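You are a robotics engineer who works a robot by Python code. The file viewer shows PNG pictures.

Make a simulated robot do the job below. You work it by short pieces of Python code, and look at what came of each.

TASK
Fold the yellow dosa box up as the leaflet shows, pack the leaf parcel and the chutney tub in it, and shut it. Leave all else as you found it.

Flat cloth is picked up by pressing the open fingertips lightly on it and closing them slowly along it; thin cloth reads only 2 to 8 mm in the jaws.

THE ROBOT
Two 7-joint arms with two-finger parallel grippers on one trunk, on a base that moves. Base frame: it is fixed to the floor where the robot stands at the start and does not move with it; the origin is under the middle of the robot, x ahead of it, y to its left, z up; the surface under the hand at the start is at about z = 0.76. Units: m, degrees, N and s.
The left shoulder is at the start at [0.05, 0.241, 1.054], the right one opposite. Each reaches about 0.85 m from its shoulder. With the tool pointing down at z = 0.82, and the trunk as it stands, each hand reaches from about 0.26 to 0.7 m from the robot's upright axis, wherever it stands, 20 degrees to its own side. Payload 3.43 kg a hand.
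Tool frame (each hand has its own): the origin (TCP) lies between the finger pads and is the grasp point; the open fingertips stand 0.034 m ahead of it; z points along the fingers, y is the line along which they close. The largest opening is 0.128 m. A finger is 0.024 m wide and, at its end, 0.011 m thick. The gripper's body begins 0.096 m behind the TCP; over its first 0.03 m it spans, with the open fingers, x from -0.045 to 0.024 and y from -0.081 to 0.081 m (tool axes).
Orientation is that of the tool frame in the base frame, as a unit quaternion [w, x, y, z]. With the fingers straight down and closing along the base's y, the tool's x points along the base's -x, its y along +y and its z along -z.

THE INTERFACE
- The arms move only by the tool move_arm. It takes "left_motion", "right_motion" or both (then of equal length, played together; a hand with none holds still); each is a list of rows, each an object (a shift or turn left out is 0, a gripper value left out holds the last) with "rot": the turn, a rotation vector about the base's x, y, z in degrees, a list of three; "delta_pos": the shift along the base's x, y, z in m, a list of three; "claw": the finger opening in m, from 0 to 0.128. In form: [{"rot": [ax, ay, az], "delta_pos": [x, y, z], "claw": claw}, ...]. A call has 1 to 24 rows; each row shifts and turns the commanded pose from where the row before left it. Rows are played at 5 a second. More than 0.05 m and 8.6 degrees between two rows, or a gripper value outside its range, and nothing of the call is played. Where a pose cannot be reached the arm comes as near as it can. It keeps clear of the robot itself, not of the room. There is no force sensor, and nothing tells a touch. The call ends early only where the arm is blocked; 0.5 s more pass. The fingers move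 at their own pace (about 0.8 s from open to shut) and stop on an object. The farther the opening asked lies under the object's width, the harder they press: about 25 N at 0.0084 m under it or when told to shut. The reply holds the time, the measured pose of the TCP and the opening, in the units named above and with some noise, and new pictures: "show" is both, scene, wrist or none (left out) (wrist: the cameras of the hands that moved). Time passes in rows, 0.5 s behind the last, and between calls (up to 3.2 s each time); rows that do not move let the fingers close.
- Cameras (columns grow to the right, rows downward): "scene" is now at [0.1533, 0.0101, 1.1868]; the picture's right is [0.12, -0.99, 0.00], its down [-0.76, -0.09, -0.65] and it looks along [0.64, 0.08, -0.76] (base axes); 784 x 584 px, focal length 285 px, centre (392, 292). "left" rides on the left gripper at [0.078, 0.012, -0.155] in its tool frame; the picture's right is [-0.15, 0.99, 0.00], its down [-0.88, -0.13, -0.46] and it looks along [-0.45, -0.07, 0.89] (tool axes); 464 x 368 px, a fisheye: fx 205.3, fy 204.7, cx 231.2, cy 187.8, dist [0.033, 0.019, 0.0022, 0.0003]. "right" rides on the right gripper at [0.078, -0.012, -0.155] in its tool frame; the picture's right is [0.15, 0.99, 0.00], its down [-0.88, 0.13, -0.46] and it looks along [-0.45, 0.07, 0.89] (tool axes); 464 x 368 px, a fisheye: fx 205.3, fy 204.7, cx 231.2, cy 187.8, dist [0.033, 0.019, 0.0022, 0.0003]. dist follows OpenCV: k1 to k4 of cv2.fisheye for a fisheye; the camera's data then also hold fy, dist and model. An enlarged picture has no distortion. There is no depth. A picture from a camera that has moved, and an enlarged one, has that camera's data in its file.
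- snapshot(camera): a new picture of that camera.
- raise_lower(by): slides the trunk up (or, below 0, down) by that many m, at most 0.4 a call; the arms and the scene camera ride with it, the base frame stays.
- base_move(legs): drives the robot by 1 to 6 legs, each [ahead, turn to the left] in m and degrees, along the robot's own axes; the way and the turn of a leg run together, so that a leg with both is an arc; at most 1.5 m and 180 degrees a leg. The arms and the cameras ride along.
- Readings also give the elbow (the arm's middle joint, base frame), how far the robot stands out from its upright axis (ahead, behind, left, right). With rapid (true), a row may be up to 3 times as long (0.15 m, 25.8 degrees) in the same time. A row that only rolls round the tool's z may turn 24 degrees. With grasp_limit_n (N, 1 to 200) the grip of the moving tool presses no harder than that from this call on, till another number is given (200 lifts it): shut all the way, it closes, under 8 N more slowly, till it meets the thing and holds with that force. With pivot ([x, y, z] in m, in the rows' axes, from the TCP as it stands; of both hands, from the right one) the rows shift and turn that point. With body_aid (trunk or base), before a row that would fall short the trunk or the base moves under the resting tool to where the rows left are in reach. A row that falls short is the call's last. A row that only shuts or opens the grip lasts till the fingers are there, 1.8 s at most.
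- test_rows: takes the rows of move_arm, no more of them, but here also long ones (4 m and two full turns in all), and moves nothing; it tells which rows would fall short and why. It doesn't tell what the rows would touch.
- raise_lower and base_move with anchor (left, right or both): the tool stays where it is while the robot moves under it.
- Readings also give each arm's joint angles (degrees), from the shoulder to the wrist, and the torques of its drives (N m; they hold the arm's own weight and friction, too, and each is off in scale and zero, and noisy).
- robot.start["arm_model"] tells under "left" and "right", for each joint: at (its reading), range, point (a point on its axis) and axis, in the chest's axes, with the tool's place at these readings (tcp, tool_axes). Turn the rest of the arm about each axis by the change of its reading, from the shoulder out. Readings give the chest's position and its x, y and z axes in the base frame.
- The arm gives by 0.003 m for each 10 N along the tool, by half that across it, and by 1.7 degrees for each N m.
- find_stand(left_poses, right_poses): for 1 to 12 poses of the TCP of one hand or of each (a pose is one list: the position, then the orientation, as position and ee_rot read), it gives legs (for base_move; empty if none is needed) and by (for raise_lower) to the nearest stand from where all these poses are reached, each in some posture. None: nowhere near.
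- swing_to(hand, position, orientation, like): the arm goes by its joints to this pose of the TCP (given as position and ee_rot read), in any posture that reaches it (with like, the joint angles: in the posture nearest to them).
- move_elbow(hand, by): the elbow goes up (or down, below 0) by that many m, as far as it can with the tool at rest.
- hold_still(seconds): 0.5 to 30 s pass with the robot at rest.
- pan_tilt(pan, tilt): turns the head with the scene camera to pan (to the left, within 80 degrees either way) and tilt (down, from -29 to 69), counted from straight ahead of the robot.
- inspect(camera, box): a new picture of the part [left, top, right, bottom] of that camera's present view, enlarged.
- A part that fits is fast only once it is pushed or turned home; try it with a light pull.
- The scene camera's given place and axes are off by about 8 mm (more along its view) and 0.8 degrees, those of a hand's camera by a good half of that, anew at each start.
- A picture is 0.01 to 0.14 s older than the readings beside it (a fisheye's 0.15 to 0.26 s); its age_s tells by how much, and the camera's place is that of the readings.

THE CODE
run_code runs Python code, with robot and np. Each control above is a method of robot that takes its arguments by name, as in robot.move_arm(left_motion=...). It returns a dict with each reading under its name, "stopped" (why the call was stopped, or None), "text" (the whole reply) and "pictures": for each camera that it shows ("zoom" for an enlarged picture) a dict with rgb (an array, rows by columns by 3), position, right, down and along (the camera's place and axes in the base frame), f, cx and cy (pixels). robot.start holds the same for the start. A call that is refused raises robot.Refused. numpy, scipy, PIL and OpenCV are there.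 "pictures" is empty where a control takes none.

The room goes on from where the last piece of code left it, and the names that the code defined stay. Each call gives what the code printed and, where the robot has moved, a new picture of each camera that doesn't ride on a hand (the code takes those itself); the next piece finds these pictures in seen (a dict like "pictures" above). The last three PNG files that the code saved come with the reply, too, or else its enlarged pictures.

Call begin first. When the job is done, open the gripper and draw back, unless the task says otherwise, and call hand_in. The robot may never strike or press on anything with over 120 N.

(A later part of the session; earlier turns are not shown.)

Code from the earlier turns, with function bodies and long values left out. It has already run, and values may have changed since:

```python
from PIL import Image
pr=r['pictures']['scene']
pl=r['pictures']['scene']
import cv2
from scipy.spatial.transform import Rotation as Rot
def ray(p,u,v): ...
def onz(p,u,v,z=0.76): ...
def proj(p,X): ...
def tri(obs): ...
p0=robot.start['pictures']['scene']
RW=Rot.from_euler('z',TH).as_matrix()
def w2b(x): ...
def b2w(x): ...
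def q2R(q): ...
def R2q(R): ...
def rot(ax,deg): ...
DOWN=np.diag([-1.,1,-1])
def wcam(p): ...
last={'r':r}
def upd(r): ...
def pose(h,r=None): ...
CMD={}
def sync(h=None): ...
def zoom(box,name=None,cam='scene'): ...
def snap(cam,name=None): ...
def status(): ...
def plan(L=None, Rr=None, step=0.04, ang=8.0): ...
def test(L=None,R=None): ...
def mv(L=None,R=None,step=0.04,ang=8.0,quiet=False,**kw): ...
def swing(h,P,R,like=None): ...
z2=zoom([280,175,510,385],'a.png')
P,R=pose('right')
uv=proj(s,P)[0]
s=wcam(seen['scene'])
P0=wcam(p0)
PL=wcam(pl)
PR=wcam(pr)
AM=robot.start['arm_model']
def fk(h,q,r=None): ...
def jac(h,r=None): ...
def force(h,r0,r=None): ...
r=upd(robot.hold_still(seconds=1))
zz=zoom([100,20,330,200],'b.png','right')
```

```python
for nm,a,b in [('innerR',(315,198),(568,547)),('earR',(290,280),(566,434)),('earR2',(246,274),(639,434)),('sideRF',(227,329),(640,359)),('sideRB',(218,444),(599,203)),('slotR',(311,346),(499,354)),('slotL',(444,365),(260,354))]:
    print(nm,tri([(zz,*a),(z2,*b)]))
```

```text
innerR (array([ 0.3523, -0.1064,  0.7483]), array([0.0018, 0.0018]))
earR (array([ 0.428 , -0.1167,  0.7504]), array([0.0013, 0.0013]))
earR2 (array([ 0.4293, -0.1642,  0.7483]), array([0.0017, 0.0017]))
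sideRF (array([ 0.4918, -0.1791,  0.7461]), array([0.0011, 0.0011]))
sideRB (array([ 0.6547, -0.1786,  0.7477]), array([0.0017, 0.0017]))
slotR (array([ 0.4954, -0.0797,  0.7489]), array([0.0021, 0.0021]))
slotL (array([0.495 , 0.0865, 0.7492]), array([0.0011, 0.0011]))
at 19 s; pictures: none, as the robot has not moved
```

```python
mv(R=[([0.56,-0.06,0.88],DOWN,0.0),([0.56,-0.06,0.812],DOWN,0.0)])
r0=last['r']
for i in range(16):
    mv(R=[(CMD['right'][0]+[0,0,-0.002],None)],quiet=True)
    P,_=pose('right'); e=(P-CMD['right'][0])*1000
    print(CMD['right'][0][2].round(4),P,e.round(1),force('right',r0).round(1))
    if i==0: e0=e
    if e[2]-e0[2]>2.2: break
```

```text
left P [0.2593 0.5588 0.9448] err [-0.2218  0.0283  0.    ] z [-0. -0. -1.] y [-0.  1. -0.] open 0.1282 J [44.1, 119.4, -40.3, 105.2, 111.9, -91.7, -4.4] elb [-0.04  0.52  1.17]
right P [ 0.5556 -0.0593  0.811 ] err [-4.378  0.709 -1.   ] z [-0.01  0.01 -1.  ] y [-0.01  1.    0.01] open 0.0002 J [89.4, 11.9, -90.1, 64.0, -90.1, 89.3, -128.3] elb [ 0.36 -0.28  1.05]
stopped None t 20.4 chest [-0.0003 -0.0003  1.0533]
0.81 [ 0.5566 -0.0593  0.8102] [-3.4  0.7  0.2] [ 0.   0.1 -0.5]
0.808 [ 0.5581 -0.0604  0.8074] [-1.9 -0.4 -0.6] [ 0.4  0.1 -0.8]
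0.806 [ 0.5585 -0.0604  0.8058] [-1.5 -0.4 -0.2] [ 0.4  0.  -0.7]
0.804 [ 0.5578 -0.0593  0.8041] [-2.2  0.7  0.1] [ 0.3 -0.1 -0.7]
0.802 [ 0.5588 -0.0582  0.8006] [-1.2  1.8 -1.4] [ 0.2  0.  -0.6]
0.8 [ 0.5594 -0.0594  0.7996] [-0.6  0.6 -0.4] [ 0.2  0.  -0.8]
0.798 [ 0.5585 -0.059   0.7974] [-1.5  1.  -0.6] [ 0.2 -0.  -0.8]
0.796 [ 0.5585 -0.0589  0.7972] [-1.5  1.1  1.2] [-0.3 -0.5  2.9]
0.794 [ 0.5585 -0.0589  0.7972] [-1.5  1.1  3.2] [-1.  -0.9  5.7]
at 25 s; pictures: scene
```

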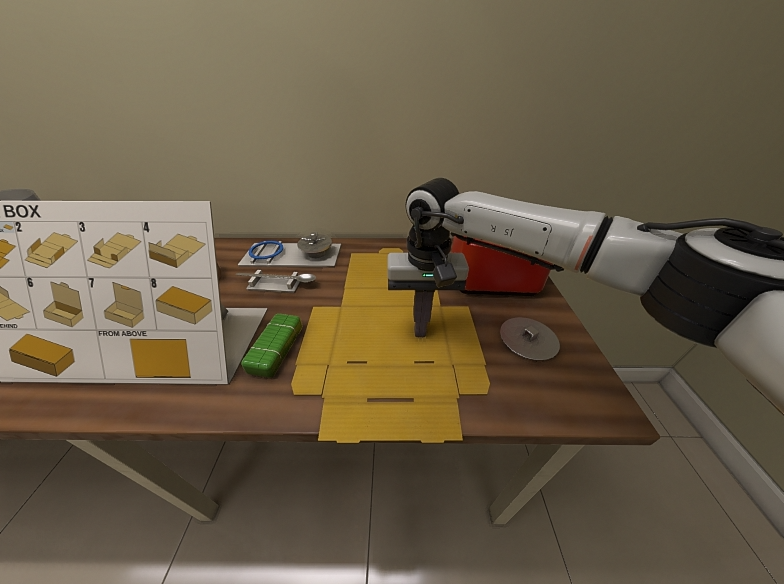

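```python
from PIL import ImageDraw
def tipc(h,r=None,o=None):
    r=r or last['r']; P,R=pose(h,r); o=r[h+'_opening'] if o is None else o
    return np.array([P+R@np.array([x,s*(o/2+y),0.034]) for s in(-1,1) for y in (0,0.011) for x in(-0.012,0.012)])
def mark(p,X,name,col=(255,0,0)):
    im=Image.fromarray(p['rgb']); d=ImageDraw.Draw(im)
    for u,v in proj(p,X): d.ellipse([u-2,v-2,u+2,v+2],outline=col)
    im.save(name)
def zat(X,half,name=None,cam='scene'):
    s=snap(cam); u,v=proj(s,X)[0]; H,Wd=s['rgb'].shape[:2]; hv=half*H/Wd
    return zoom([max(0,u-half),max(0,v-hv),min(Wd,u+half),min(H,v+hv)],name,cam)
c=zat([0.55,-0.06,0.763],66); mark(c,tipc('right'),'a.png'); print(proj(c,tipc('right')))
cal=[(c,last['r'])]
c2=zoom([170,130,290,230],None,'right'); mark(c2,tipc('right'),'b.png')
c3=snap('right','c.png')
```

```text
[[384.8897 250.3598]
 [390.6909 302.3861]
 [416.1738 250.3592]
 [422.9705 302.3744]
 [384.3208 250.3598]
 [390.1038 302.3863]
 [353.0236 250.3604]
 [357.8102 302.398 ]]
at 25 s; pictures: a.png, b.png, c.png
```

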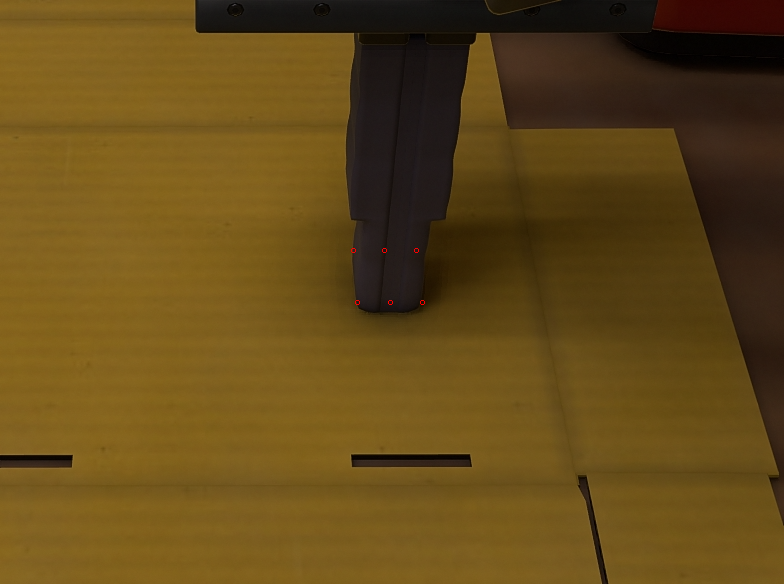

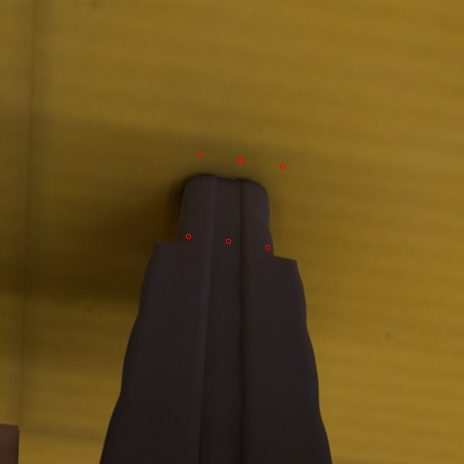

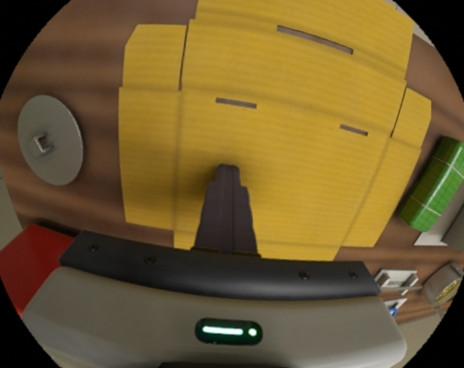

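```python
def tcp_from_tip(T,R,off=(0,0,0.034)): return np.asarray(T,float)-R@np.array(off)
mv(R=[([0.56,-0.06,0.84],None),([0.54,-0.13,0.85],DOWN,0.1)],quiet=True)
RH=rot('x',-15)@DOWN
print(RH[:,2])
test(L=[([0.28,0.15,0.95],DOWN),(tcp_from_tip([0.53,0.06,0.80],RH),RH)])
mv(L=[([0.27,0.35,0.96],DOWN,0.0),([0.32,0.15,0.96],DOWN,0.0)])
```

```text
[ 0.     -0.2588 -0.9659]
left hand would fall short: row 2 (row 2: joint 1, 2 at its end (1 is at the shoulder); short by 0.096 m and 5.0 degrees; another posture of the arm reaches the last pose; with body_aid the robot looks for a place from which the rows are in reach)
left P [0.3208 0.1509 0.9602] err [0.7535 0.8937 0.2   ] z [-0.  0. -1.] y [-0.  1.  0.] open 0.0 J [-28.9, 144.8, 53.0, 124.4, 133.4, -72.0, 65.5] elb [0.19 0.41 1.28]
right P [ 0.5396 -0.1293  0.849 ] err [-0.4303  0.6672 -1.    ] z [-0.  0. -1.] y [-0.  1.  0.] open 0.0998 J [94.4, 24.8, -91.0, 76.6, -86.0, 91.8, -128.3] elb [ 0.34 -0.35  1.08]
stopped None t 28.9 chest [-0.0004 -0.0004  1.0532]
at 29 s; pictures: scene
```

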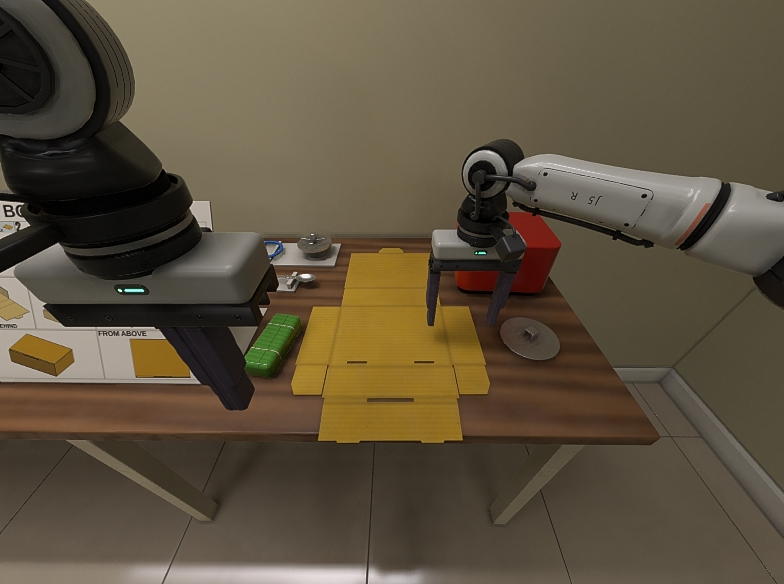

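```python
from scipy.optimize import least_squares
def ik(h,P,R,q0,elb=None,wq=0.002):
    rg=np.array(AM[h]['range']); q0=np.clip(q0,rg[:,0]+1,rg[:,1]-1)
    def f(q):
        p,r,pts,_=fk(h,q); e=list((p-P)*100)+list(Rot.from_matrix(r@R.T).as_rotvec()*20)+list((q-q0)*wq)
        if elb is not None: e+=list((pts[3]-elb)*1)
        return e
    s=least_squares(f,q0,bounds=(rg[:,0]+0.5,rg[:,1]-0.5)); p,r,pts,_=fk(h,s.x)
    return s.x.round(1),np.linalg.norm(p-P).round(4),np.degrees(Rot.from_matrix(r@R.T).magnitude()).round(1),pts[3].round(2)
for q0 in ([94,25,-91,77,-86,92,-128],[94,25,-91,77,94,-92,50]):
    for P in ([0.54,0.13,0.85],[0.3,0.3,0.93]):
        print(ik('left',np.array(P),DOWN,np.array(q0,float)))
```

```text
(array([  94.4,   24.9,  -90.9,   76.5,  -86.3,   91.9, -128.3]), np.float64(0.0), np.float64(0.0), array([0.34, 0.35, 1.08]))
(array([ 105.7,   76.6,  -80.7,  132.8,  -70.1,  105.2, -120.7]), np.float64(0.0), np.float64(0.0), array([0.14, 0.54, 1.08]))
(array([ 94.4,  24.9, -90.9,  76.5,  93.7, -91.8,  51.7]), np.float64(0.0), np.float64(0.0), array([0.34, 0.35, 1.08]))
(array([ 105.7,   76.6,  -80.8,  132.8,  109.9, -105.2,   59.2]), np.float64(0.0), np.float64(0.0), array([0.14, 0.54, 1.08]))
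at 29 s; pictures: none, as the robot has not moved
```

```python
mv(L=[([0.25,0.36,0.96],DOWN)])
qa=np.array(last['r']['left_joint angles']); qb=ik('left',np.array([0.25,0.38,0.94]),DOWN,np.array([100,85,-80,132,110,-105,59.]))
print(qb)
for t in np.linspace(0,1,6):
    p,r_,pts,_=fk('left',qa+(qb[0]-qa)*t); print(p.round(2),pts[3].round(2),pts[5].round(2))
```

```text
left P [0.251  0.3609 0.9611] err [1.0414 0.8524 1.1   ] z [ 0.01 -0.   -1.  ] y [-0.  1. -0.] open 0.0 J [-7.0, 88.2, 43.2, 134.5, 115.7, -116.0, 49.7] elb [0.07 0.55 1.06]
right P [ 0.5398 -0.1296  0.8488] err [-0.2368  0.4171 -1.2   ] z [-0.  0. -1.] y [-0.  1.  0.] open 0.0998 J [94.3, 24.8, -91.0, 76.6, -86.1, 91.7, -128.3] elb [ 0.33 -0.35  1.08]
stopped None t 31.2 chest [-0.0007  0.0006  1.0547]
(array([ 105.2,   96.2,  -74.9,  134.7,  111.1, -112.2,   42.5]), np.float64(0.0), np.float64(0.0), array([0.03, 0.55, 1.06]))
[0.25 0.36 0.96] [0.06 0.55 1.06] [0.25 0.36 1.2 ]
[0.25 0.36 0.96] [0.07 0.55 1.07] [0.25 0.36 1.2 ]
[0.25 0.37 0.96] [0.06 0.55 1.07] [0.25 0.36 1.19]
[0.25 0.37 0.96] [0.05 0.55 1.07] [0.25 0.36 1.19]
[0.25 0.38 0.95] [0.04 0.55 1.07] [0.25 0.37 1.19]
[0.25 0.38 0.94] [0.03 0.55 1.06] [0.25 0.38 1.18]
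at 31 s; pictures: scene
```

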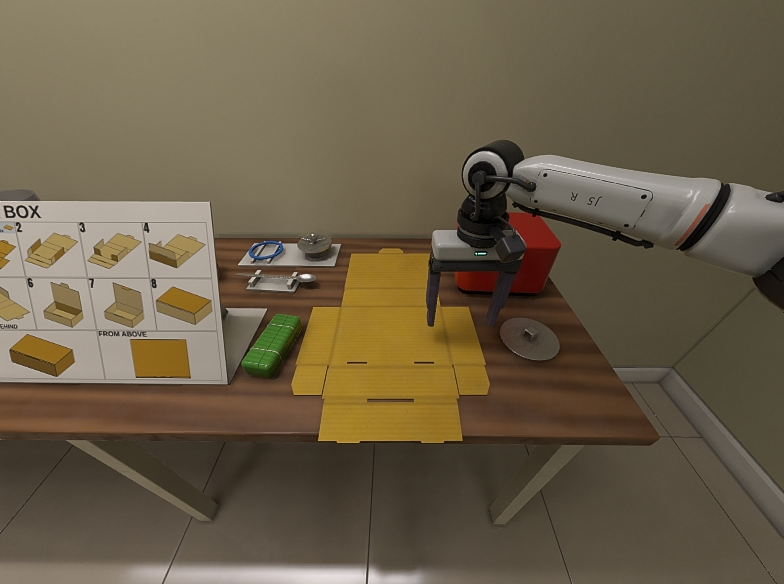

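```python
swing('left',[0.27,0.33,0.93],DOWN,like=[108,80,-78,134,110,-108,55])
test(L=[([0.32,0.15,0.93],DOWN),(tcp_from_tip([0.53,0.06,0.80],RH),RH)])
mv(L=[([0.33,0.14,0.93],DOWN)])
mv(L=[(tcp_from_tip([0.50,0.06,0.82],RH),RH)])
```

```text
left P [0.2705 0.3298 0.9299] err [0. 0. 0.] z [ 0. -0. -1.] y [-0.  1. -0.] open 0.0 J [-64.4, 94.3, 93.0, 136.0, 112.7, -107.8, 54.2] elb [0.09 0.55 1.07]
right P [ 0.5398 -0.1294  0.8485] err [-0.2085  0.6389 -1.5   ] z [-0.  0. -1.] y [-0.  1.  0.] open 0.0998 J [95.9, 24.7, -92.1, 76.4, -84.6, 91.7, -128.5] elb [ 0.34 -0.35  1.07]
stopped None t 35.1 chest [0.0003 0.001  1.0463]
left hand would fall short: row 2 (row 2: joint 1, 2 at its end (1 is at the shoulder); short by 0.096 m and 6.0 degrees; another posture of the arm reaches the last pose; with body_aid the robot looks for a place from which the rows are in reach)
left P [0.3296 0.1385 0.929 ] err [-0.3627 -1.4646 -1.    ] z [-0.    0.01 -1.  ] y [-0.    1.    0.01] open 0.0 J [-50.5, 140.8, 70.3, 124.4, 119.0, -80.0, 77.3] elb [0.25 0.42 1.21]
right P [ 0.5398 -0.129   0.8485] err [-0.2463  1.0495 -1.5   ] z [-0.  0. -1.] y [-0.  1.  0.] open 0.0998 J [94.9, 24.7, -92.1, 76.6, -85.4, 91.1, -128.4] elb [ 0.34 -0.35  1.08]
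stopped None t 36.6 chest [-0.0006  0.0006  1.0548]
left P [0.4392 0.0933 0.8801] err [-60.7587  24.5202  27.2585] z [ 0.   -0.17 -0.99] y [ 0.    0.99 -0.17] open 0.0 J [-66.5, 146.6, 71.3, 103.6, 112.1, -72.0, 64.6] elb [0.3  0.4  1.15]
right P [ 0.5398 -0.1293  0.8487] err [-0.2416  0.7333 -1.3   ] z [-0.  0. -1.] y [-0.  1.  0.] open 0.0998 J [95.1, 24.8, -92.1, 76.5, -85.3, 91.2, -128.4] elb [ 0.34 -0.35  1.08]
stopped None t 37.8 chest [0.0004 0.0003 1.0542]
at 38 s; pictures: scene
```

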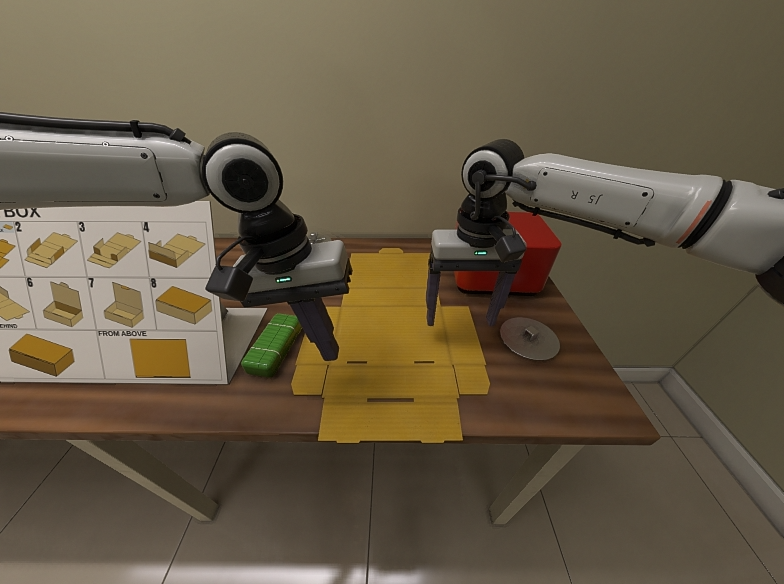

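```python
print(last['r']['text'][-500:]); print(last['r'].keys())
sync()
mv(L=[([0.33,0.14,0.93],DOWN),([0.27,0.3,0.94],DOWN)])
qa=np.array(last['r']['left_joint angles'])
for P in ([0.36,0.16,0.94],[0.33,0.2,0.94]):
  qb=ik('left',np.array(P),DOWN,np.array([110,45,-85,120,110,-105,59.]))
  print(qb)
  for t in np.linspace(0,1,9):
    p,r_,pts,_=fk('left',qa+(qb[0]-qa)*t); print(p.round(2),pts[3].round(2),pts[5].round(2))
```

```text
: [95.1, 24.8, -92.1, 76.5, -85.3, 91.2, -128.4]
right_joint torques: [15.28, -0.57, 6.31, -0.68, 0.0, 0.04, -0.06]
right_elbow: [0.1755, -0.4993, 1.0774]
left joints allow a turn about the tool's z of: [230.0, -100.0]
trunk travel left (down, up): [-0.225, 0.176]
robot x, y, heading: [-0.0279, -0.0505, -19.3]
stands out: [0.588, 0.28, 0.462, 0.416]
chest position: [-0.0268, -0.0539, 1.0542]
chest axes: [[0.9435, -0.3313, 0.0], [0.3313, 0.9435, 0.0], [0.0, 0.0, 1.0]]
head pan, tilt: [-0.1, 40.1]
dict_keys(['stopped', 'text', 'time_s', 'left_position', 'left_ee_rot', 'left_opening', 'left_joint angles', 'left_joint torques', 'left_elbow', 'left hand out of reach, approached as far as the arm can', 'right_position', 'right_ee_rot', 'right_opening', 'right_joint angles', 'right_joint torques', 'right_elbow', "left joints allow a turn about the tool's z of", 'trunk travel left (down, up)', 'robot x, y, heading', 'stands out', 'chest position', 'chest axes', 'head pan, tilt', 'pictures'])
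left P [0.2706 0.3007 0.9391] err [ 0.6086  0.7414 -0.9   ] z [ 0.   -0.01 -1.  ] y [-0.    1.   -0.01] open 0.0 J [-37.5, 100.6, 64.6, 137.5, 115.9, -100.6, 58.7] elb [0.1  0.54 1.11]
right P [ 0.5399 -0.1295  0.8484] err [ 0.0992 -0.2831 -0.3   ] z [-0.  0. -1.] y [-0.  1.  0.] open 0.0998 J [94.9, 24.8, -92.1, 76.6, -85.4, 91.0, -128.4] elb [ 0.34 -0.35  1.08]
stopped None t 40.0 chest [ 0.0008 -0.0004  1.0545]
(array([108.2,  44.6, -86.2, 119.5, 109.5, -97.7,  76.7]), np.float64(0.0), np.float64(0.0), array([0.27, 0.44, 1.13]))
[0.27 0.3  0.94] [0.1  0.54 1.11] [0.27 0.3  1.17]
[0.28 0.31 0.94] [0.08 0.55 1.08] [0.27 0.34 1.17]
[0.29 0.31 0.93] [0.07 0.55 1.05] [0.28 0.37 1.16]
[0.3  0.29 0.92] [0.09 0.55 1.01] [0.29 0.37 1.14]
[0.32 0.25 0.92] [0.12 0.54 0.99] [0.32 0.36 1.13]
[0.33 0.21 0.93] [0.17 0.52 0.99] [0.34 0.32 1.14]
[0.34 0.18 0.93] [0.22 0.5  1.01] [0.36 0.27 1.15]
[0.35 0.16 0.93] [0.26 0.47 1.06] [0.36 0.21 1.16]
[0.36 0.16 0.94] [0.27 0.44 1.13] [0.36 0.16 1.18]
(array([109.3,  54.3, -85.2, 127.2, 111.5, -99.1,  75.2]), np.float64(0.0), np.float64(0.0), array([0.24, 0.48, 1.12]))
[0.27 0.3  0.94] [0.1  0.54 1.11] [0.27 0.3  1.17]
[0.27 0.31 0.94] [0.08 0.55 1.09] [0.27 0.33 1.17]
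[0.28 0.31 0.93] [0.07 0.55 1.06] [0.27 0.35 1.16]
[0.29 0.29 0.92] [0.08 0.55 1.03] [0.28 0.36 1.15]
[0.3  0.27 0.92] [0.11 0.54 1.01] [0.3  0.35 1.14]
[0.31 0.24 0.93] [0.15 0.53 1.01] [0.31 0.32 1.15]
[0.31 0.21 0.93] [0.19 0.52 1.03] [0.33 0.28 1.15]
[0.32 0.2  0.93] [0.22 0.5  1.07] [0.33 0.24 1.17]
[0.33 0.2  0.94] [0.24 0.48 1.12] [0.33 0.2  1.18]
at 40 s; pictures: scene
```

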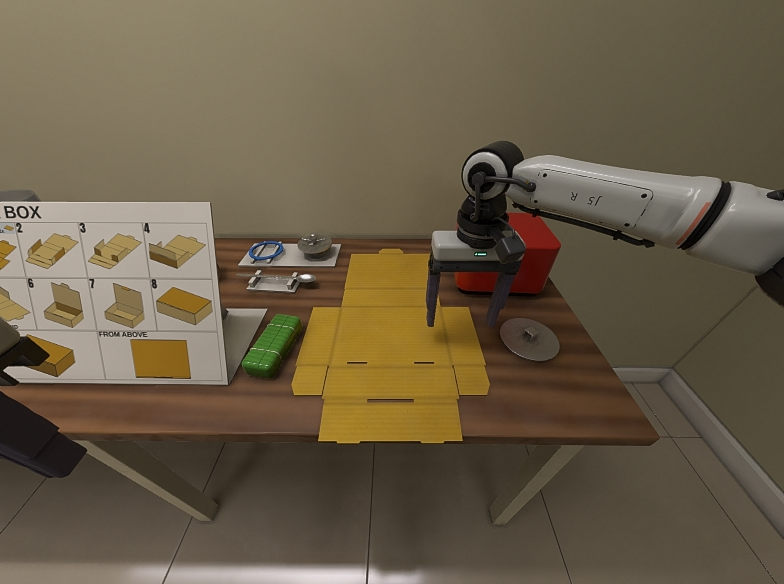

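```python
def mv(L=None,R=None,step=0.04,ang=8.0,quiet=False,**kw):
    rows,ends=plan(L,R,step,ang); hs=list(rows); n=len(rows[hs[0]])
    for i in range(0,n,24):
        r=upd(robot.move_arm(**{h+'_motion':rows[h][i:i+24] for h in hs},**kw))
        for h in hs: CMD[h]=ends[h][min(n,i+24)-1]
        odd=[(k,r[k]) for k in r if ('reach' in k or 'block' in k or 'short' in k)]
        if r['stopped'] or odd:
            print('STOPPED',r['stopped'],odd); status()
            for h in hs: sync(h)
            raise RuntimeError('move ended early')
    if not quiet: status()
    return True
swing('left',[0.40,0.10,0.92],DOWN,like=[106,30,-86,108,105,-97,72])
```

```text
left P [0.4005 0.1006 0.9203] err [0. 0. 0.] z [-0. -0. -1.] y [ 0.  1. -0.] open 0.0 J [102.6, 31.6, -85.4, 107.7, 104.0, -97.1, 77.5] elb [0.32 0.39 1.11]
right P [ 0.5397 -0.1292  0.8487] err [-0.0331  0.0944  0.    ] z [-0.  0. -1.] y [-0.  1.  0.] open 0.0998 J [95.2, 24.7, -92.1, 76.5, -85.1, 91.3, -128.4] elb [ 0.34 -0.35  1.08]
stopped None t 45.6 chest [0.0002 0.0004 1.0528]
at 46 s; pictures: scene
```

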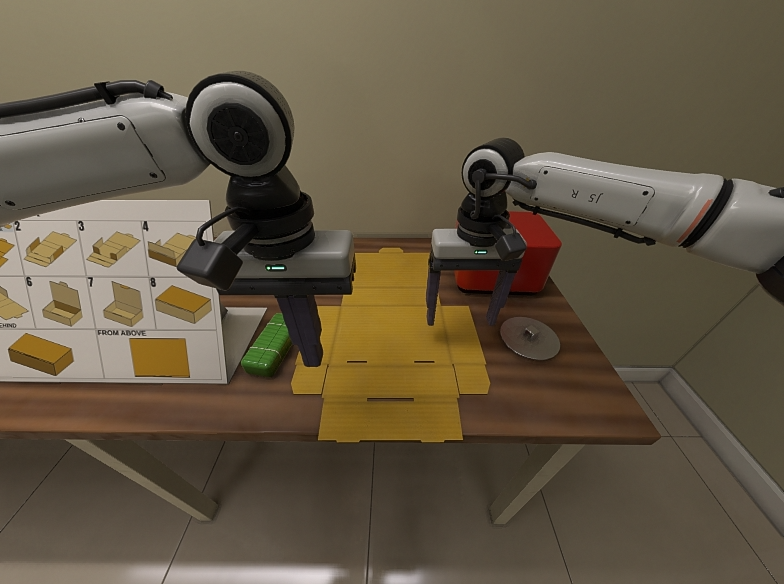

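```python
def H(h,w): return {'L' if h=='left' else 'R':w}
def guard(h,d,n,thr,r0=None,pr=True):
    r0=r0 or last['r']; d=np.array(d,float); dn=d/np.linalg.norm(d)
    for i in range(n):
        mv(**H(h,[(CMD[h][0]+d,None)]),quiet=True)
        P,_=pose(h); F=force(h,r0)
        if pr: print(h,P,((P-CMD[h][0])*1000).round(1),F.round(1))
        if -F@dn>thr: return True
    return False
RH=rot('x',-10)@DOWN
mv(L=[(tcp_from_tip([0.55,0.05,0.80],RH),RH),(tcp_from_tip([0.55,0.05,0.774],RH),RH)])
rL0=last['r']
guard('left',[0,0,-0.003],8,11)
RR=rot('x',2)@DOWN
mv(R=[(tcp_from_tip([0.55,-0.182,0.79],RR,(0,-0.05,0.034)),RR,0.1),(tcp_from_tip([0.55,-0.182,0.769],RR,(0,-0.05,0.034)),RR,0.1)])
rR0=last['r']
guard('right',[0,0,-0.0015],8,1.5)
print(tipc('right'))
c=zat([0.55,-0.15,0.763],66); mark(c,tipc('right'),'a.png')
```

```text
left P [0.5493 0.0555 0.808 ] err [-0.6652 -0.423   0.5165] z [-0.   -0.17 -0.99] y [-0.    0.99 -0.17] open 0.0 J [86.5, 18.2, -87.8, 70.4, 92.4, -82.5, 51.8] elb [0.35 0.32 1.04]
right P [ 0.5398 -0.1293  0.8488] err [0.  0.  0.1] z [-0.  0. -1.] y [-0.  1.  0.] open 0.0998 J [94.6, 24.8, -92.4, 76.6, -85.6, 90.6, -128.3] elb [ 0.34 -0.35  1.08]
stopped None t 47.2 chest [-0.0003  0.0001  1.0593]
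left [0.548  0.0552 0.8038] [-2.  -0.7 -0.7] [0.3 0.2 0.8]
left [0.5489 0.0563 0.8014] [-1.1  0.4 -0.1] [0.2 0.2 0.5]
left [0.5484 0.0544 0.7989] [-1.6 -1.5  0.4] [0.4 0.1 1. ]
left [0.5487 0.0544 0.7985] [-1.3 -1.5  3. ] [-1.6  1.   5. ]
left [0.5492 0.054  0.7968] [-0.8 -1.9  4.3] [-1.   1.8  9.2]
left [0.5492 0.054  0.7965] [-0.8 -1.9  7. ] [-2.1  2.6 14.2]
left P [0.5493 0.0539 0.7964] err [-0.7357 -2.037   6.9165] z [ 0.   -0.16 -0.99] y [ 0.    0.99 -0.16] open 0.0 J [85.4, 18.1, -88.0, 70.3, 91.5, -81.5, 51.8] elb [0.35 0.32 1.03]
right P [ 0.549  -0.1327  0.805 ] err [-0.9864  0.5163  0.2757] z [ 0.01  0.04 -1.  ] y [-0.    1.    0.04] open 0.0998 J [89.9, 25.3, -93.3, 74.6, -88.1, 85.0, -130.9] elb [ 0.34 -0.36  1.06]
stopped None t 51.5 chest [-0.0005 -0.0001  1.0592]
right [ 0.5493 -0.1328  0.8037] [-0.7  0.4  0.5] [-0.3  0.1  0.3]
right [ 0.5495 -0.1324  0.8025] [-0.5  0.8  0.8] [-0.3 -0.1  0.3]
right [ 0.5503 -0.1315  0.801 ] [0.3 1.7 0.8] [-0.3 -0.1  0.4]
right [ 0.5508 -0.1325  0.7992] [0.8 0.7 0.5] [-0.3 -0.1  0.5]
right [ 0.5483 -0.1331  0.7985] [-1.7  0.2  1.3] [-0.2  0.1  0.3]
right [ 0.5496 -0.1327  0.7964] [-0.4  0.5  0.7] [0.3 0.2 0.5]
right [ 0.5496 -0.1327  0.7963] [-0.4  0.5  2.1] [-1.3 -0.   3.1]
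[[ 0.5621 -0.1812  0.7606]
 [ 0.5381 -0.1813  0.7604]
 [ 0.5621 -0.1922  0.7602]
 [ 0.5381 -0.1923  0.76  ]
 [ 0.5617 -0.0817  0.7642]
 [ 0.5378 -0.0817  0.764 ]
 [ 0.5617 -0.0707  0.7646]
 [ 0.5377 -0.0707  0.7644]]
at 55 s; pictures: scene, a.png
```

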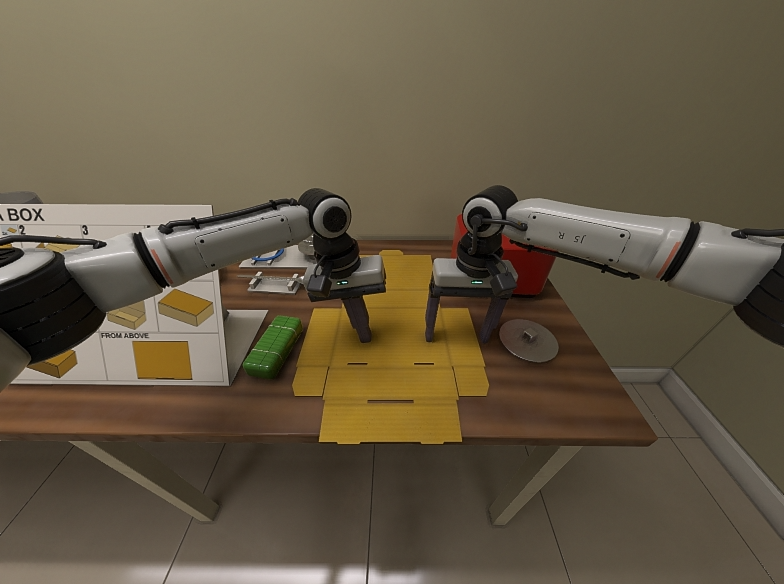

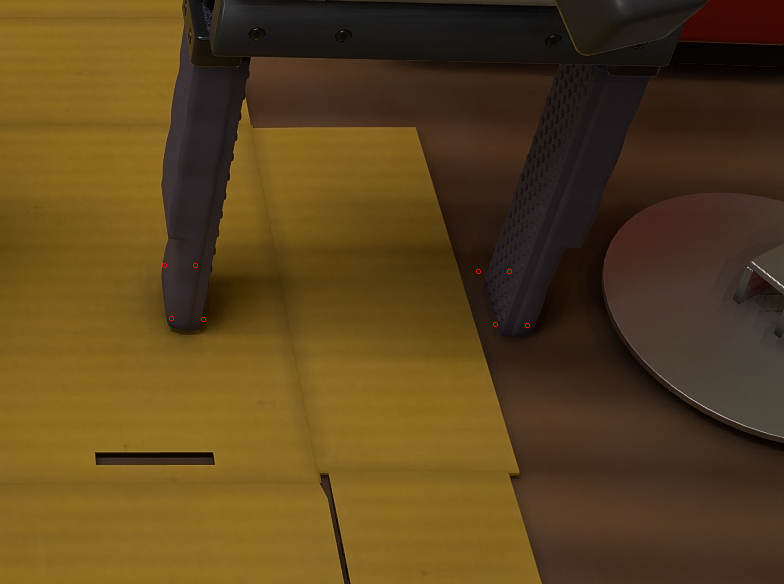

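```python
mv(R=[(CMD['right'][0]+[0,0,0.001],None)],quiet=True)
guard('right',[0,0.0015,0],10,5,r0=rR0)
print(tipc('right')[:2])
c=zat([0.55,-0.15,0.763],66); mark(c,tipc('right'),'a.png')
```

```text
right [ 0.5499 -0.1323  0.7953] [-0.1 -0.6  0.1] [ 0.5 -2.4  3.4]
right [ 0.5489 -0.1294  0.7958] [-1.1  0.8  0.6] [-0.4 -1.1  0.9]
right [ 0.5482 -0.1304  0.7966] [-1.8 -1.7  1.4] [-0.1 -1.6  3.7]
right [ 0.5492 -0.1268  0.7973] [-0.8  0.4  2.1] [-0.4 -1.1  0.4]
right [ 0.5495 -0.1262  0.7973] [-0.5 -0.5  2.1] [-1.2 -2.9  3.5]
right [ 0.5474 -0.1252  0.7964] [-2.6 -1.   1.2] [-0.8 -2.4  0.9]
right [ 0.5475 -0.1248  0.7963] [-2.5 -2.   1.1] [-0.8 -4.8  1.1]
right [ 0.5494 -0.124   0.7957] [-0.6 -2.8  0.5] [ 0.6 -6.6  1. ]
[[ 0.5615 -0.1737  0.7605]
 [ 0.5375 -0.1737  0.7603]]
at 60 s; pictures: scene, a.png
```

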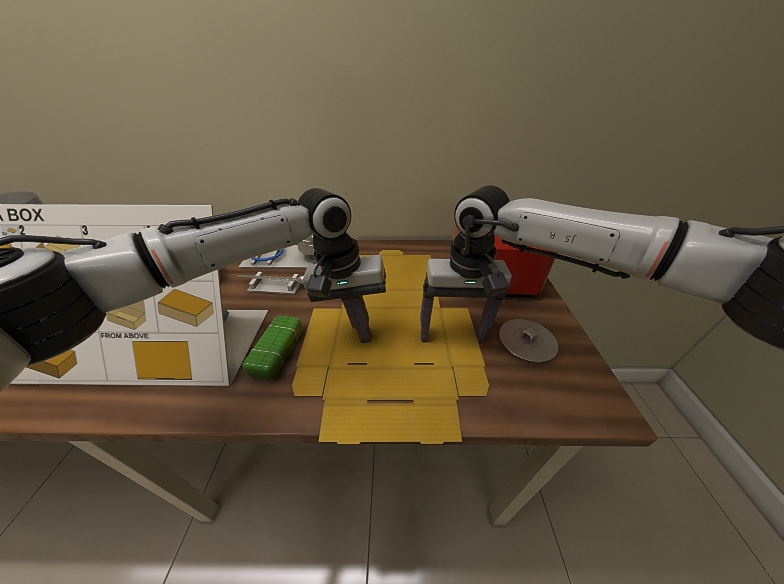

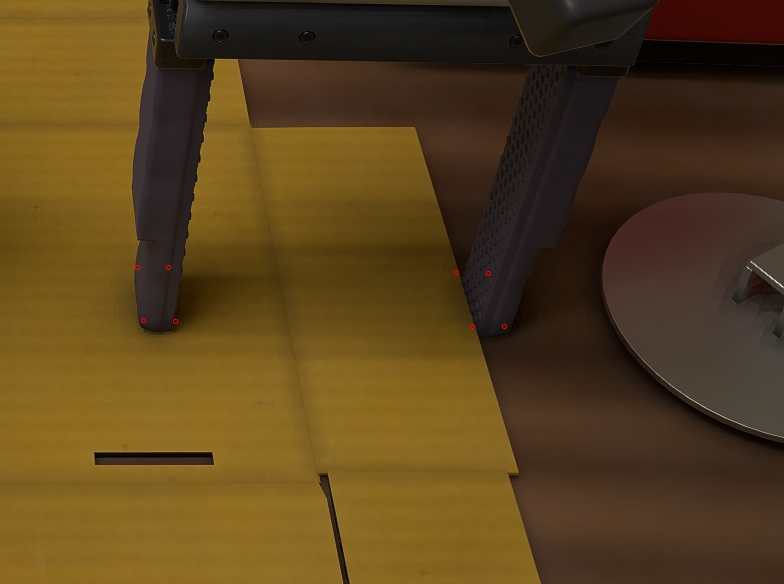

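```python
Pst=CMD['right'][0].copy()
def arcR(ph): return Pst+[0,0.063*(1-np.cos(np.radians(ph))),0.063*np.sin(np.radians(ph))]
mv(R=[(arcR(a),None) for a in (2,4,7,10,13,16,20)])
print(force('right',rR0),force('left',rL0))
c=zat([0.55,-0.15,0.773],66,'a.png')
```

```text
left P [0.5495 0.0541 0.7964] err [-0.4856 -1.8435  6.9165] z [ 0.   -0.17 -0.99] y [-0.    0.99 -0.17] open 0.0 J [85.4, 18.0, -88.0, 70.2, 91.4, -81.5, 51.8] elb [0.35 0.32 1.03]
right P [ 0.5495 -0.1175  0.8178] err [-0.4888 -0.0633  1.0285] z [ 0.01  0.04 -1.  ] y [-0.    1.    0.04] open 0.1 J [90.8, 23.2, -92.5, 73.9, -87.6, 86.2, -129.6] elb [ 0.34 -0.34  1.06]
stopped None t 62.1 chest [-0.0005 -0.0001  1.0593]
[-0.0237  0.159   0.0728] [-1.6935  2.4862 13.2142]
at 62 s; pictures: scene, a.png
```

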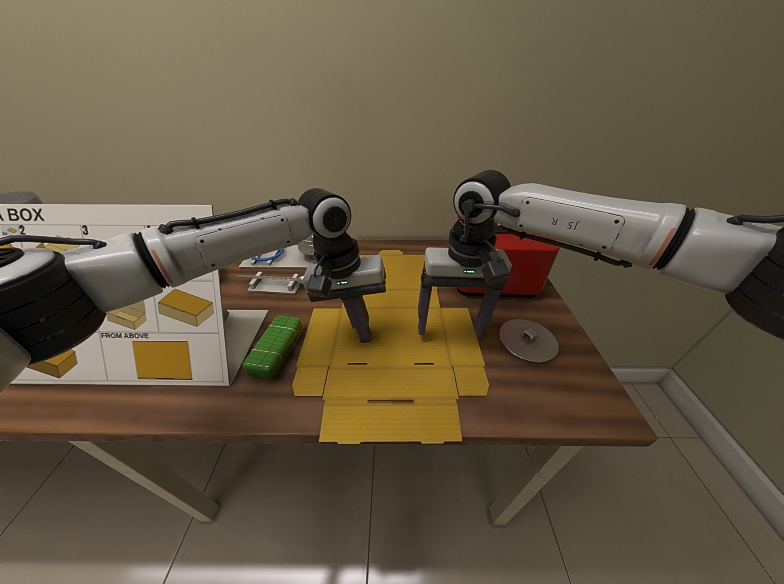

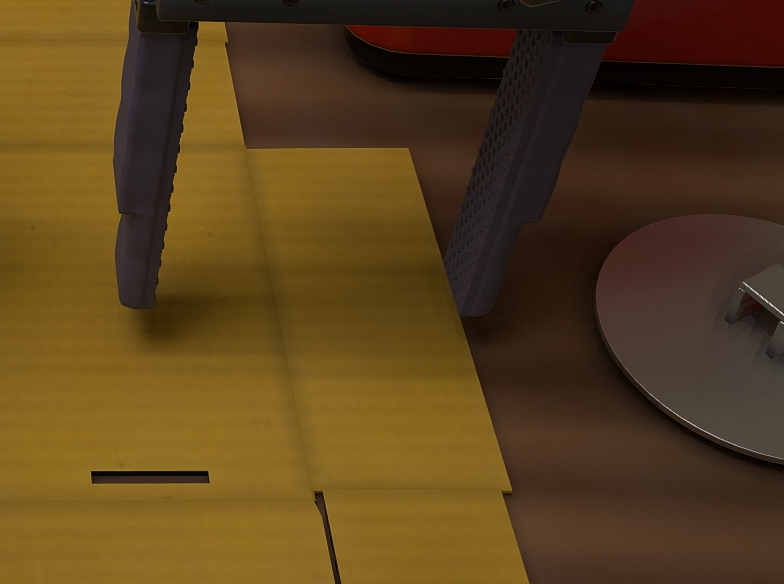

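```python
mv(R=[(CMD['right'][0]+[0,-0.012,0],None),(Pst+[0,-0.008,-0.0005],None)],quiet=True)
guard('right',[0,0.002,0],10,10,r0=rR0)
Pst=CMD['right'][0].copy()
ims=[]
for i in range(6):
    mv(R=[(CMD['right'][0]+[0,0.0003,0.0015],None)],quiet=True)
    print(pose('right')[0],force('right',rR0).round(1),force('left',rL0).round(1))
    c=zat([0.52,-0.17,0.765],40); ims.append(cv2.resize(c['rgb'],(523,390)))
Image.fromarray(np.vstack([np.hstack(ims[:3]),np.hstack(ims[3:])])).save('a.png')
```

```text
right [ 0.5478 -0.1304  0.7959] [-2.2 -3.2  1.2] [-1.1 -2.6  2.8]
right [ 0.5486 -0.1264  0.7955] [-1.4 -1.2  0.8] [-1.1 -3.2  3.1]
right [ 0.5485 -0.1239  0.7956] [-1.5 -0.7  0.9] [-0.8 -2.8  1.7]
right [ 0.5487 -0.1235  0.7955] [-1.3 -2.3  0.8] [-1.1 -4.5  1.4]
right [ 0.5487 -0.1233  0.7955] [-1.3 -4.1  0.8] [-1.5 -7.3  1.7]
right [ 0.5489 -0.1237  0.7951] [-1.1 -6.5  0.4] [-1.3 -8.8  1.8]
right [ 0.5495 -0.1217  0.7963] [-0.5 -6.5  1.6] [-0.1 -9.4  2.3]
right [ 0.5495 -0.1205  0.7957] [-0.5 -7.3  1. ] [  0.  -11.4   2.3]
[ 0.5491 -0.119   0.7976] [  0.3 -11.2   0.7] [-0.8  5.8 13.9]
[ 0.5491 -0.1189  0.7979] [  0.8 -10.8  -1.1] [-0.9  5.8 13.6]
[ 0.5499 -0.1192  0.7976] [  1.5 -11.6  -1.5] [-1.1  6.8 13.9]
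[ 0.5484 -0.1186  0.7992] [  0.9 -11.8  -1. ] [-1.2  6.9 13.8]
[ 0.5496 -0.1186  0.8011] [  0.9 -12.   -1.2] [-1.1  7.1 14.3]
[ 0.5494 -0.1201  0.8024] [  0.8 -12.1  -1.4] [-1.1  6.9 14.4]
at 70 s; pictures: scene, a.png
```

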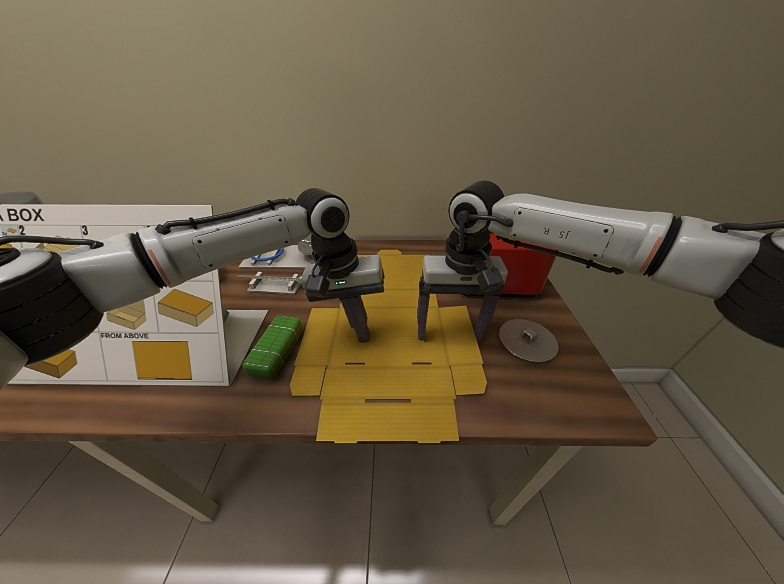

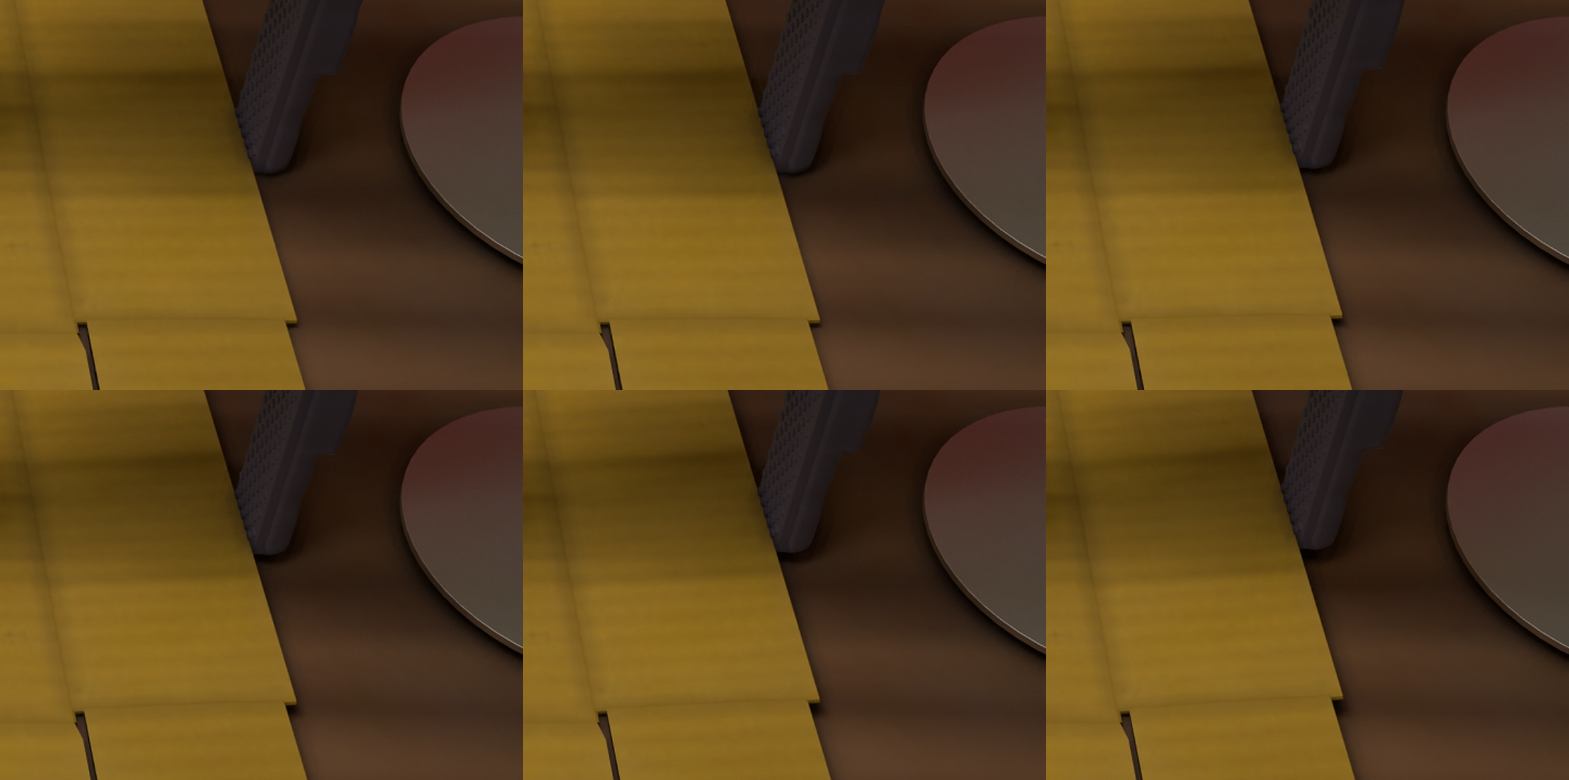

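```python
Pst=Pst+[0,0.001,0]
for a in (11,14,18,22,26,30,35,40):
    mv(R=[(arcR(a),None)],quiet=True)
    print(a,pose('right')[0],force('right',rR0).round(1),force('left',rL0).round(1))
c=zat([0.53,-0.13,0.78],66,'a.png')
```

```text
11 [ 0.5501 -0.1186  0.8044] [  0.5 -11.9  -1.1] [-1.1  7.  14.2]
14 [ 0.5498 -0.1171  0.8092] [  0.5 -11.4  -1.1] [-1.  7. 14.]
18 [ 0.5504 -0.1167  0.8125] [  0.5 -12.   -1. ] [-1.   7.1 14.1]
22 [ 0.5488 -0.1143  0.8163] [  0.2 -11.8  -0.2] [-1.   7.  14.2]
26 [ 0.5494 -0.1125  0.8222] [ -0.1 -11.9   0.5] [-0.7  7.1 13.7]
30 [ 0.5489 -0.1099  0.8268] [ -0.3 -11.8   1.5] [-0.6  7.  14.3]
35 [ 0.5489 -0.1083  0.8312] [ -0.  -10.8   2.3] [-0.6  6.7 13.5]
40 [ 0.55   -0.103   0.8369] [  0.1 -10.7   3.2] [-0.6  6.7 13.9]
at 74 s; pictures: scene, a.png
```

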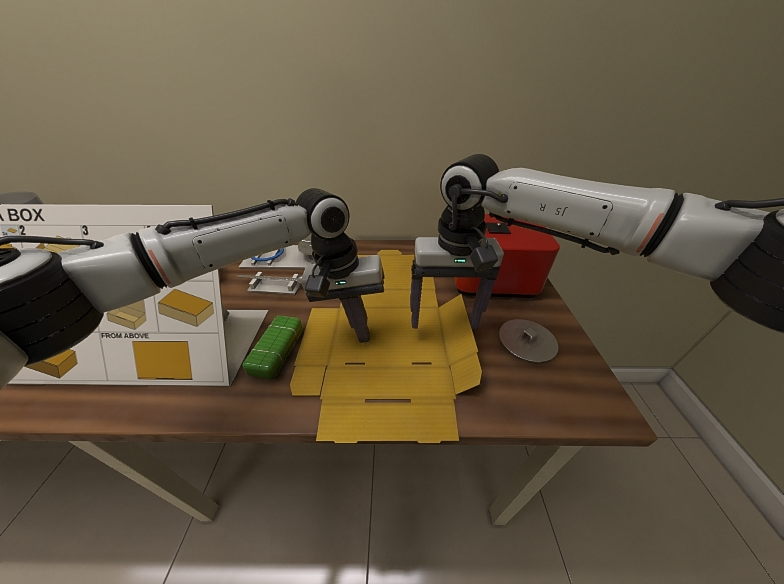

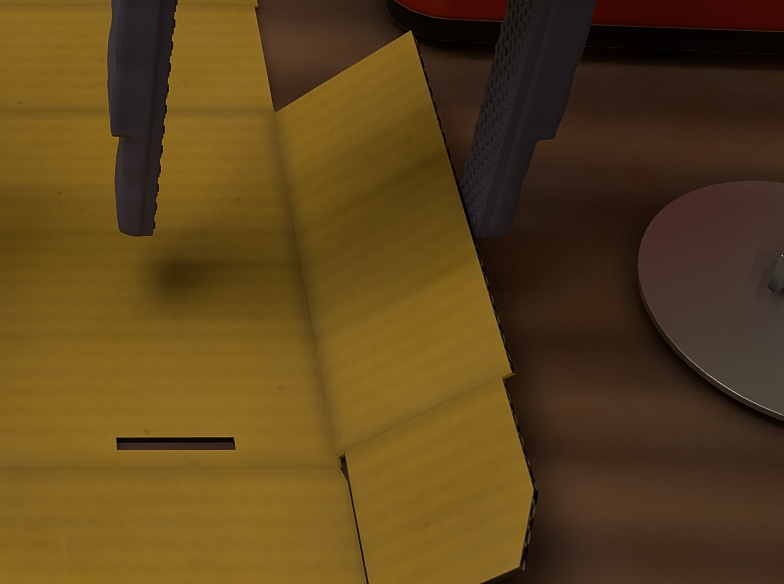

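```python
def padR(v,z,R,o,u=0.55): return (tcp_from_tip([u,v,z],R,(0,-o/2,0.034)),R,o)
print(tipc('right')[:2])
for v,z in [(-0.143,0.806),(-0.138,0.808),(-0.130,0.808),(-0.120,0.808)]:
    mv(R=[padR(v,z,RR,0.1)],quiet=True); print(v,force('right',rR0).round(1),force('left',rL0).round(1))
R20=rot('x',20)@DOWN
mv(R=[padR(-0.120,0.808,R20,0.1),padR(-0.111,0.81,R20,0.1)],quiet=True); print(force('right',rR0).round(1),force('left',rL0).round(1))
ca=zat([0.53,-0.12,0.79],66,'a.png')
mv(R=[padR(-0.16,0.81,R20,0.1)],step=0.015)
cb=zat([0.53,-0.12,0.79],66,'b.png')
```

```text
[[ 0.562  -0.1536  0.8024]
 [ 0.538  -0.1535  0.8022]]
-0.143 [ 0.5 -7.9  2.3] [-0.2  6.5 13.9]
-0.138 [-2.  -8.3  4.8] [ 0.   6.4 13.2]
-0.13 [ -0.7 -10.6  10.7] [ 0.3  6.5 13.3]
-0.12 [ -1.7 -11.7  18.2] [ 0.9  6.3 12.6]
[-2.1 -9.8 18.4] [ 1.3  5.6 11.8]
left P [0.5505 0.057  0.7977] err [0.4813 1.144  8.2165] z [ 0.01 -0.17 -0.99] y [-0.    0.99 -0.17] open 0.0 J [85.4, 18.5, -87.9, 70.6, 91.2, -81.4, 51.8] elb [0.35 0.32 1.04]
right P [ 0.5486 -0.1254  0.8607] err [-1.4124 -0.7891  1.6494] z [ 0.    0.34 -0.94] y [-0.    0.94  0.34] open 0.0998 J [87.6, 33.6, -81.9, 77.3, -79.1, 82.3, -136.9] elb [ 0.32 -0.4   1.05]
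stopped None t 78.5 chest [-0.0004  0.0007  1.0586]
at 79 s; pictures: scene, a.png, b.png
```

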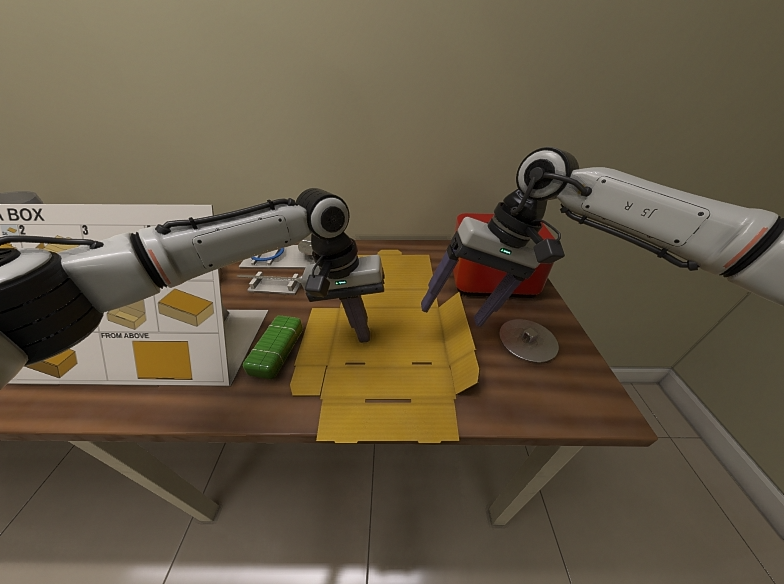

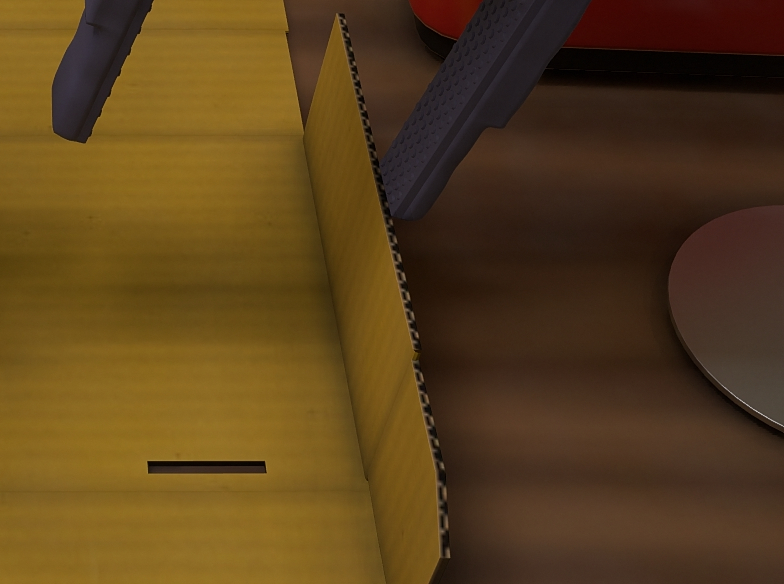

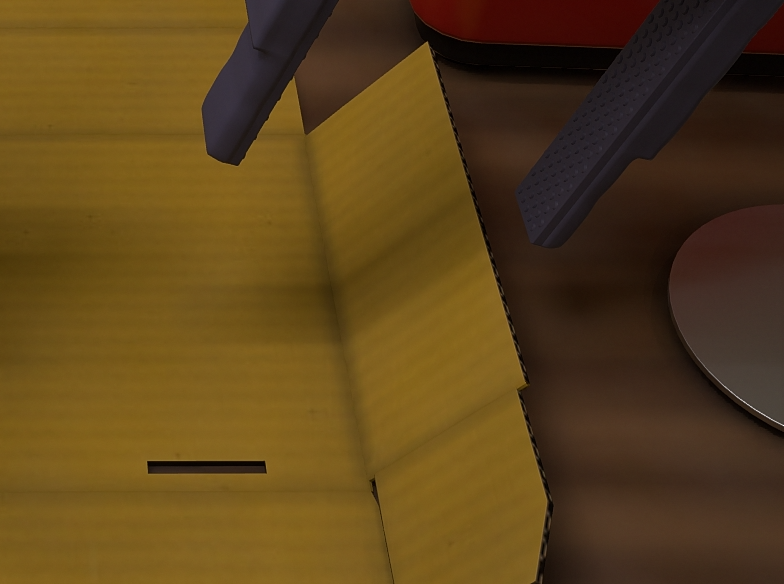

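```python
def onu(p,u,v,U):
    o,d=ray(p,u,v); return o+d*(U-o[0])/d[0]
def onv(p,u,v,V):
    o,d=ray(p,u,v); return o+d*(V-o[1])/d[1]
for c_,hb,tb,hf,tf in [(ca,(304,135),(338,14),(367,480),(415,350)),(cb,(306,134),(428,42),(373,478),(524,384))]:
    for h_,t_ in((hb,tb),(hf,tf)):
        A=onz(c_,*h_,0.763); B=onu(c_,*t_,A[0]); d=B-A
        print(A,B,np.linalg.norm(d),np.degrees(np.arctan2(d[2],-d[1])))
```

```text
[ 0.6361 -0.1059  0.763 ] [ 0.6361 -0.112   0.8227] 0.06003282042100207 84.19707764149527
[ 0.4783 -0.1057  0.763 ] [ 0.4783 -0.1116  0.8254] 0.06270722151363484 84.62169343028198
[ 0.6362 -0.1065  0.763 ] [ 0.6362 -0.1464  0.8089] 0.06080863048693422 49.08147757153632
[ 0.4791 -0.1075  0.763 ] [ 0.4791 -0.146   0.809 ] 0.060013717277521826 50.052312421507345
at 79 s; pictures: none, as the robot has not moved
```

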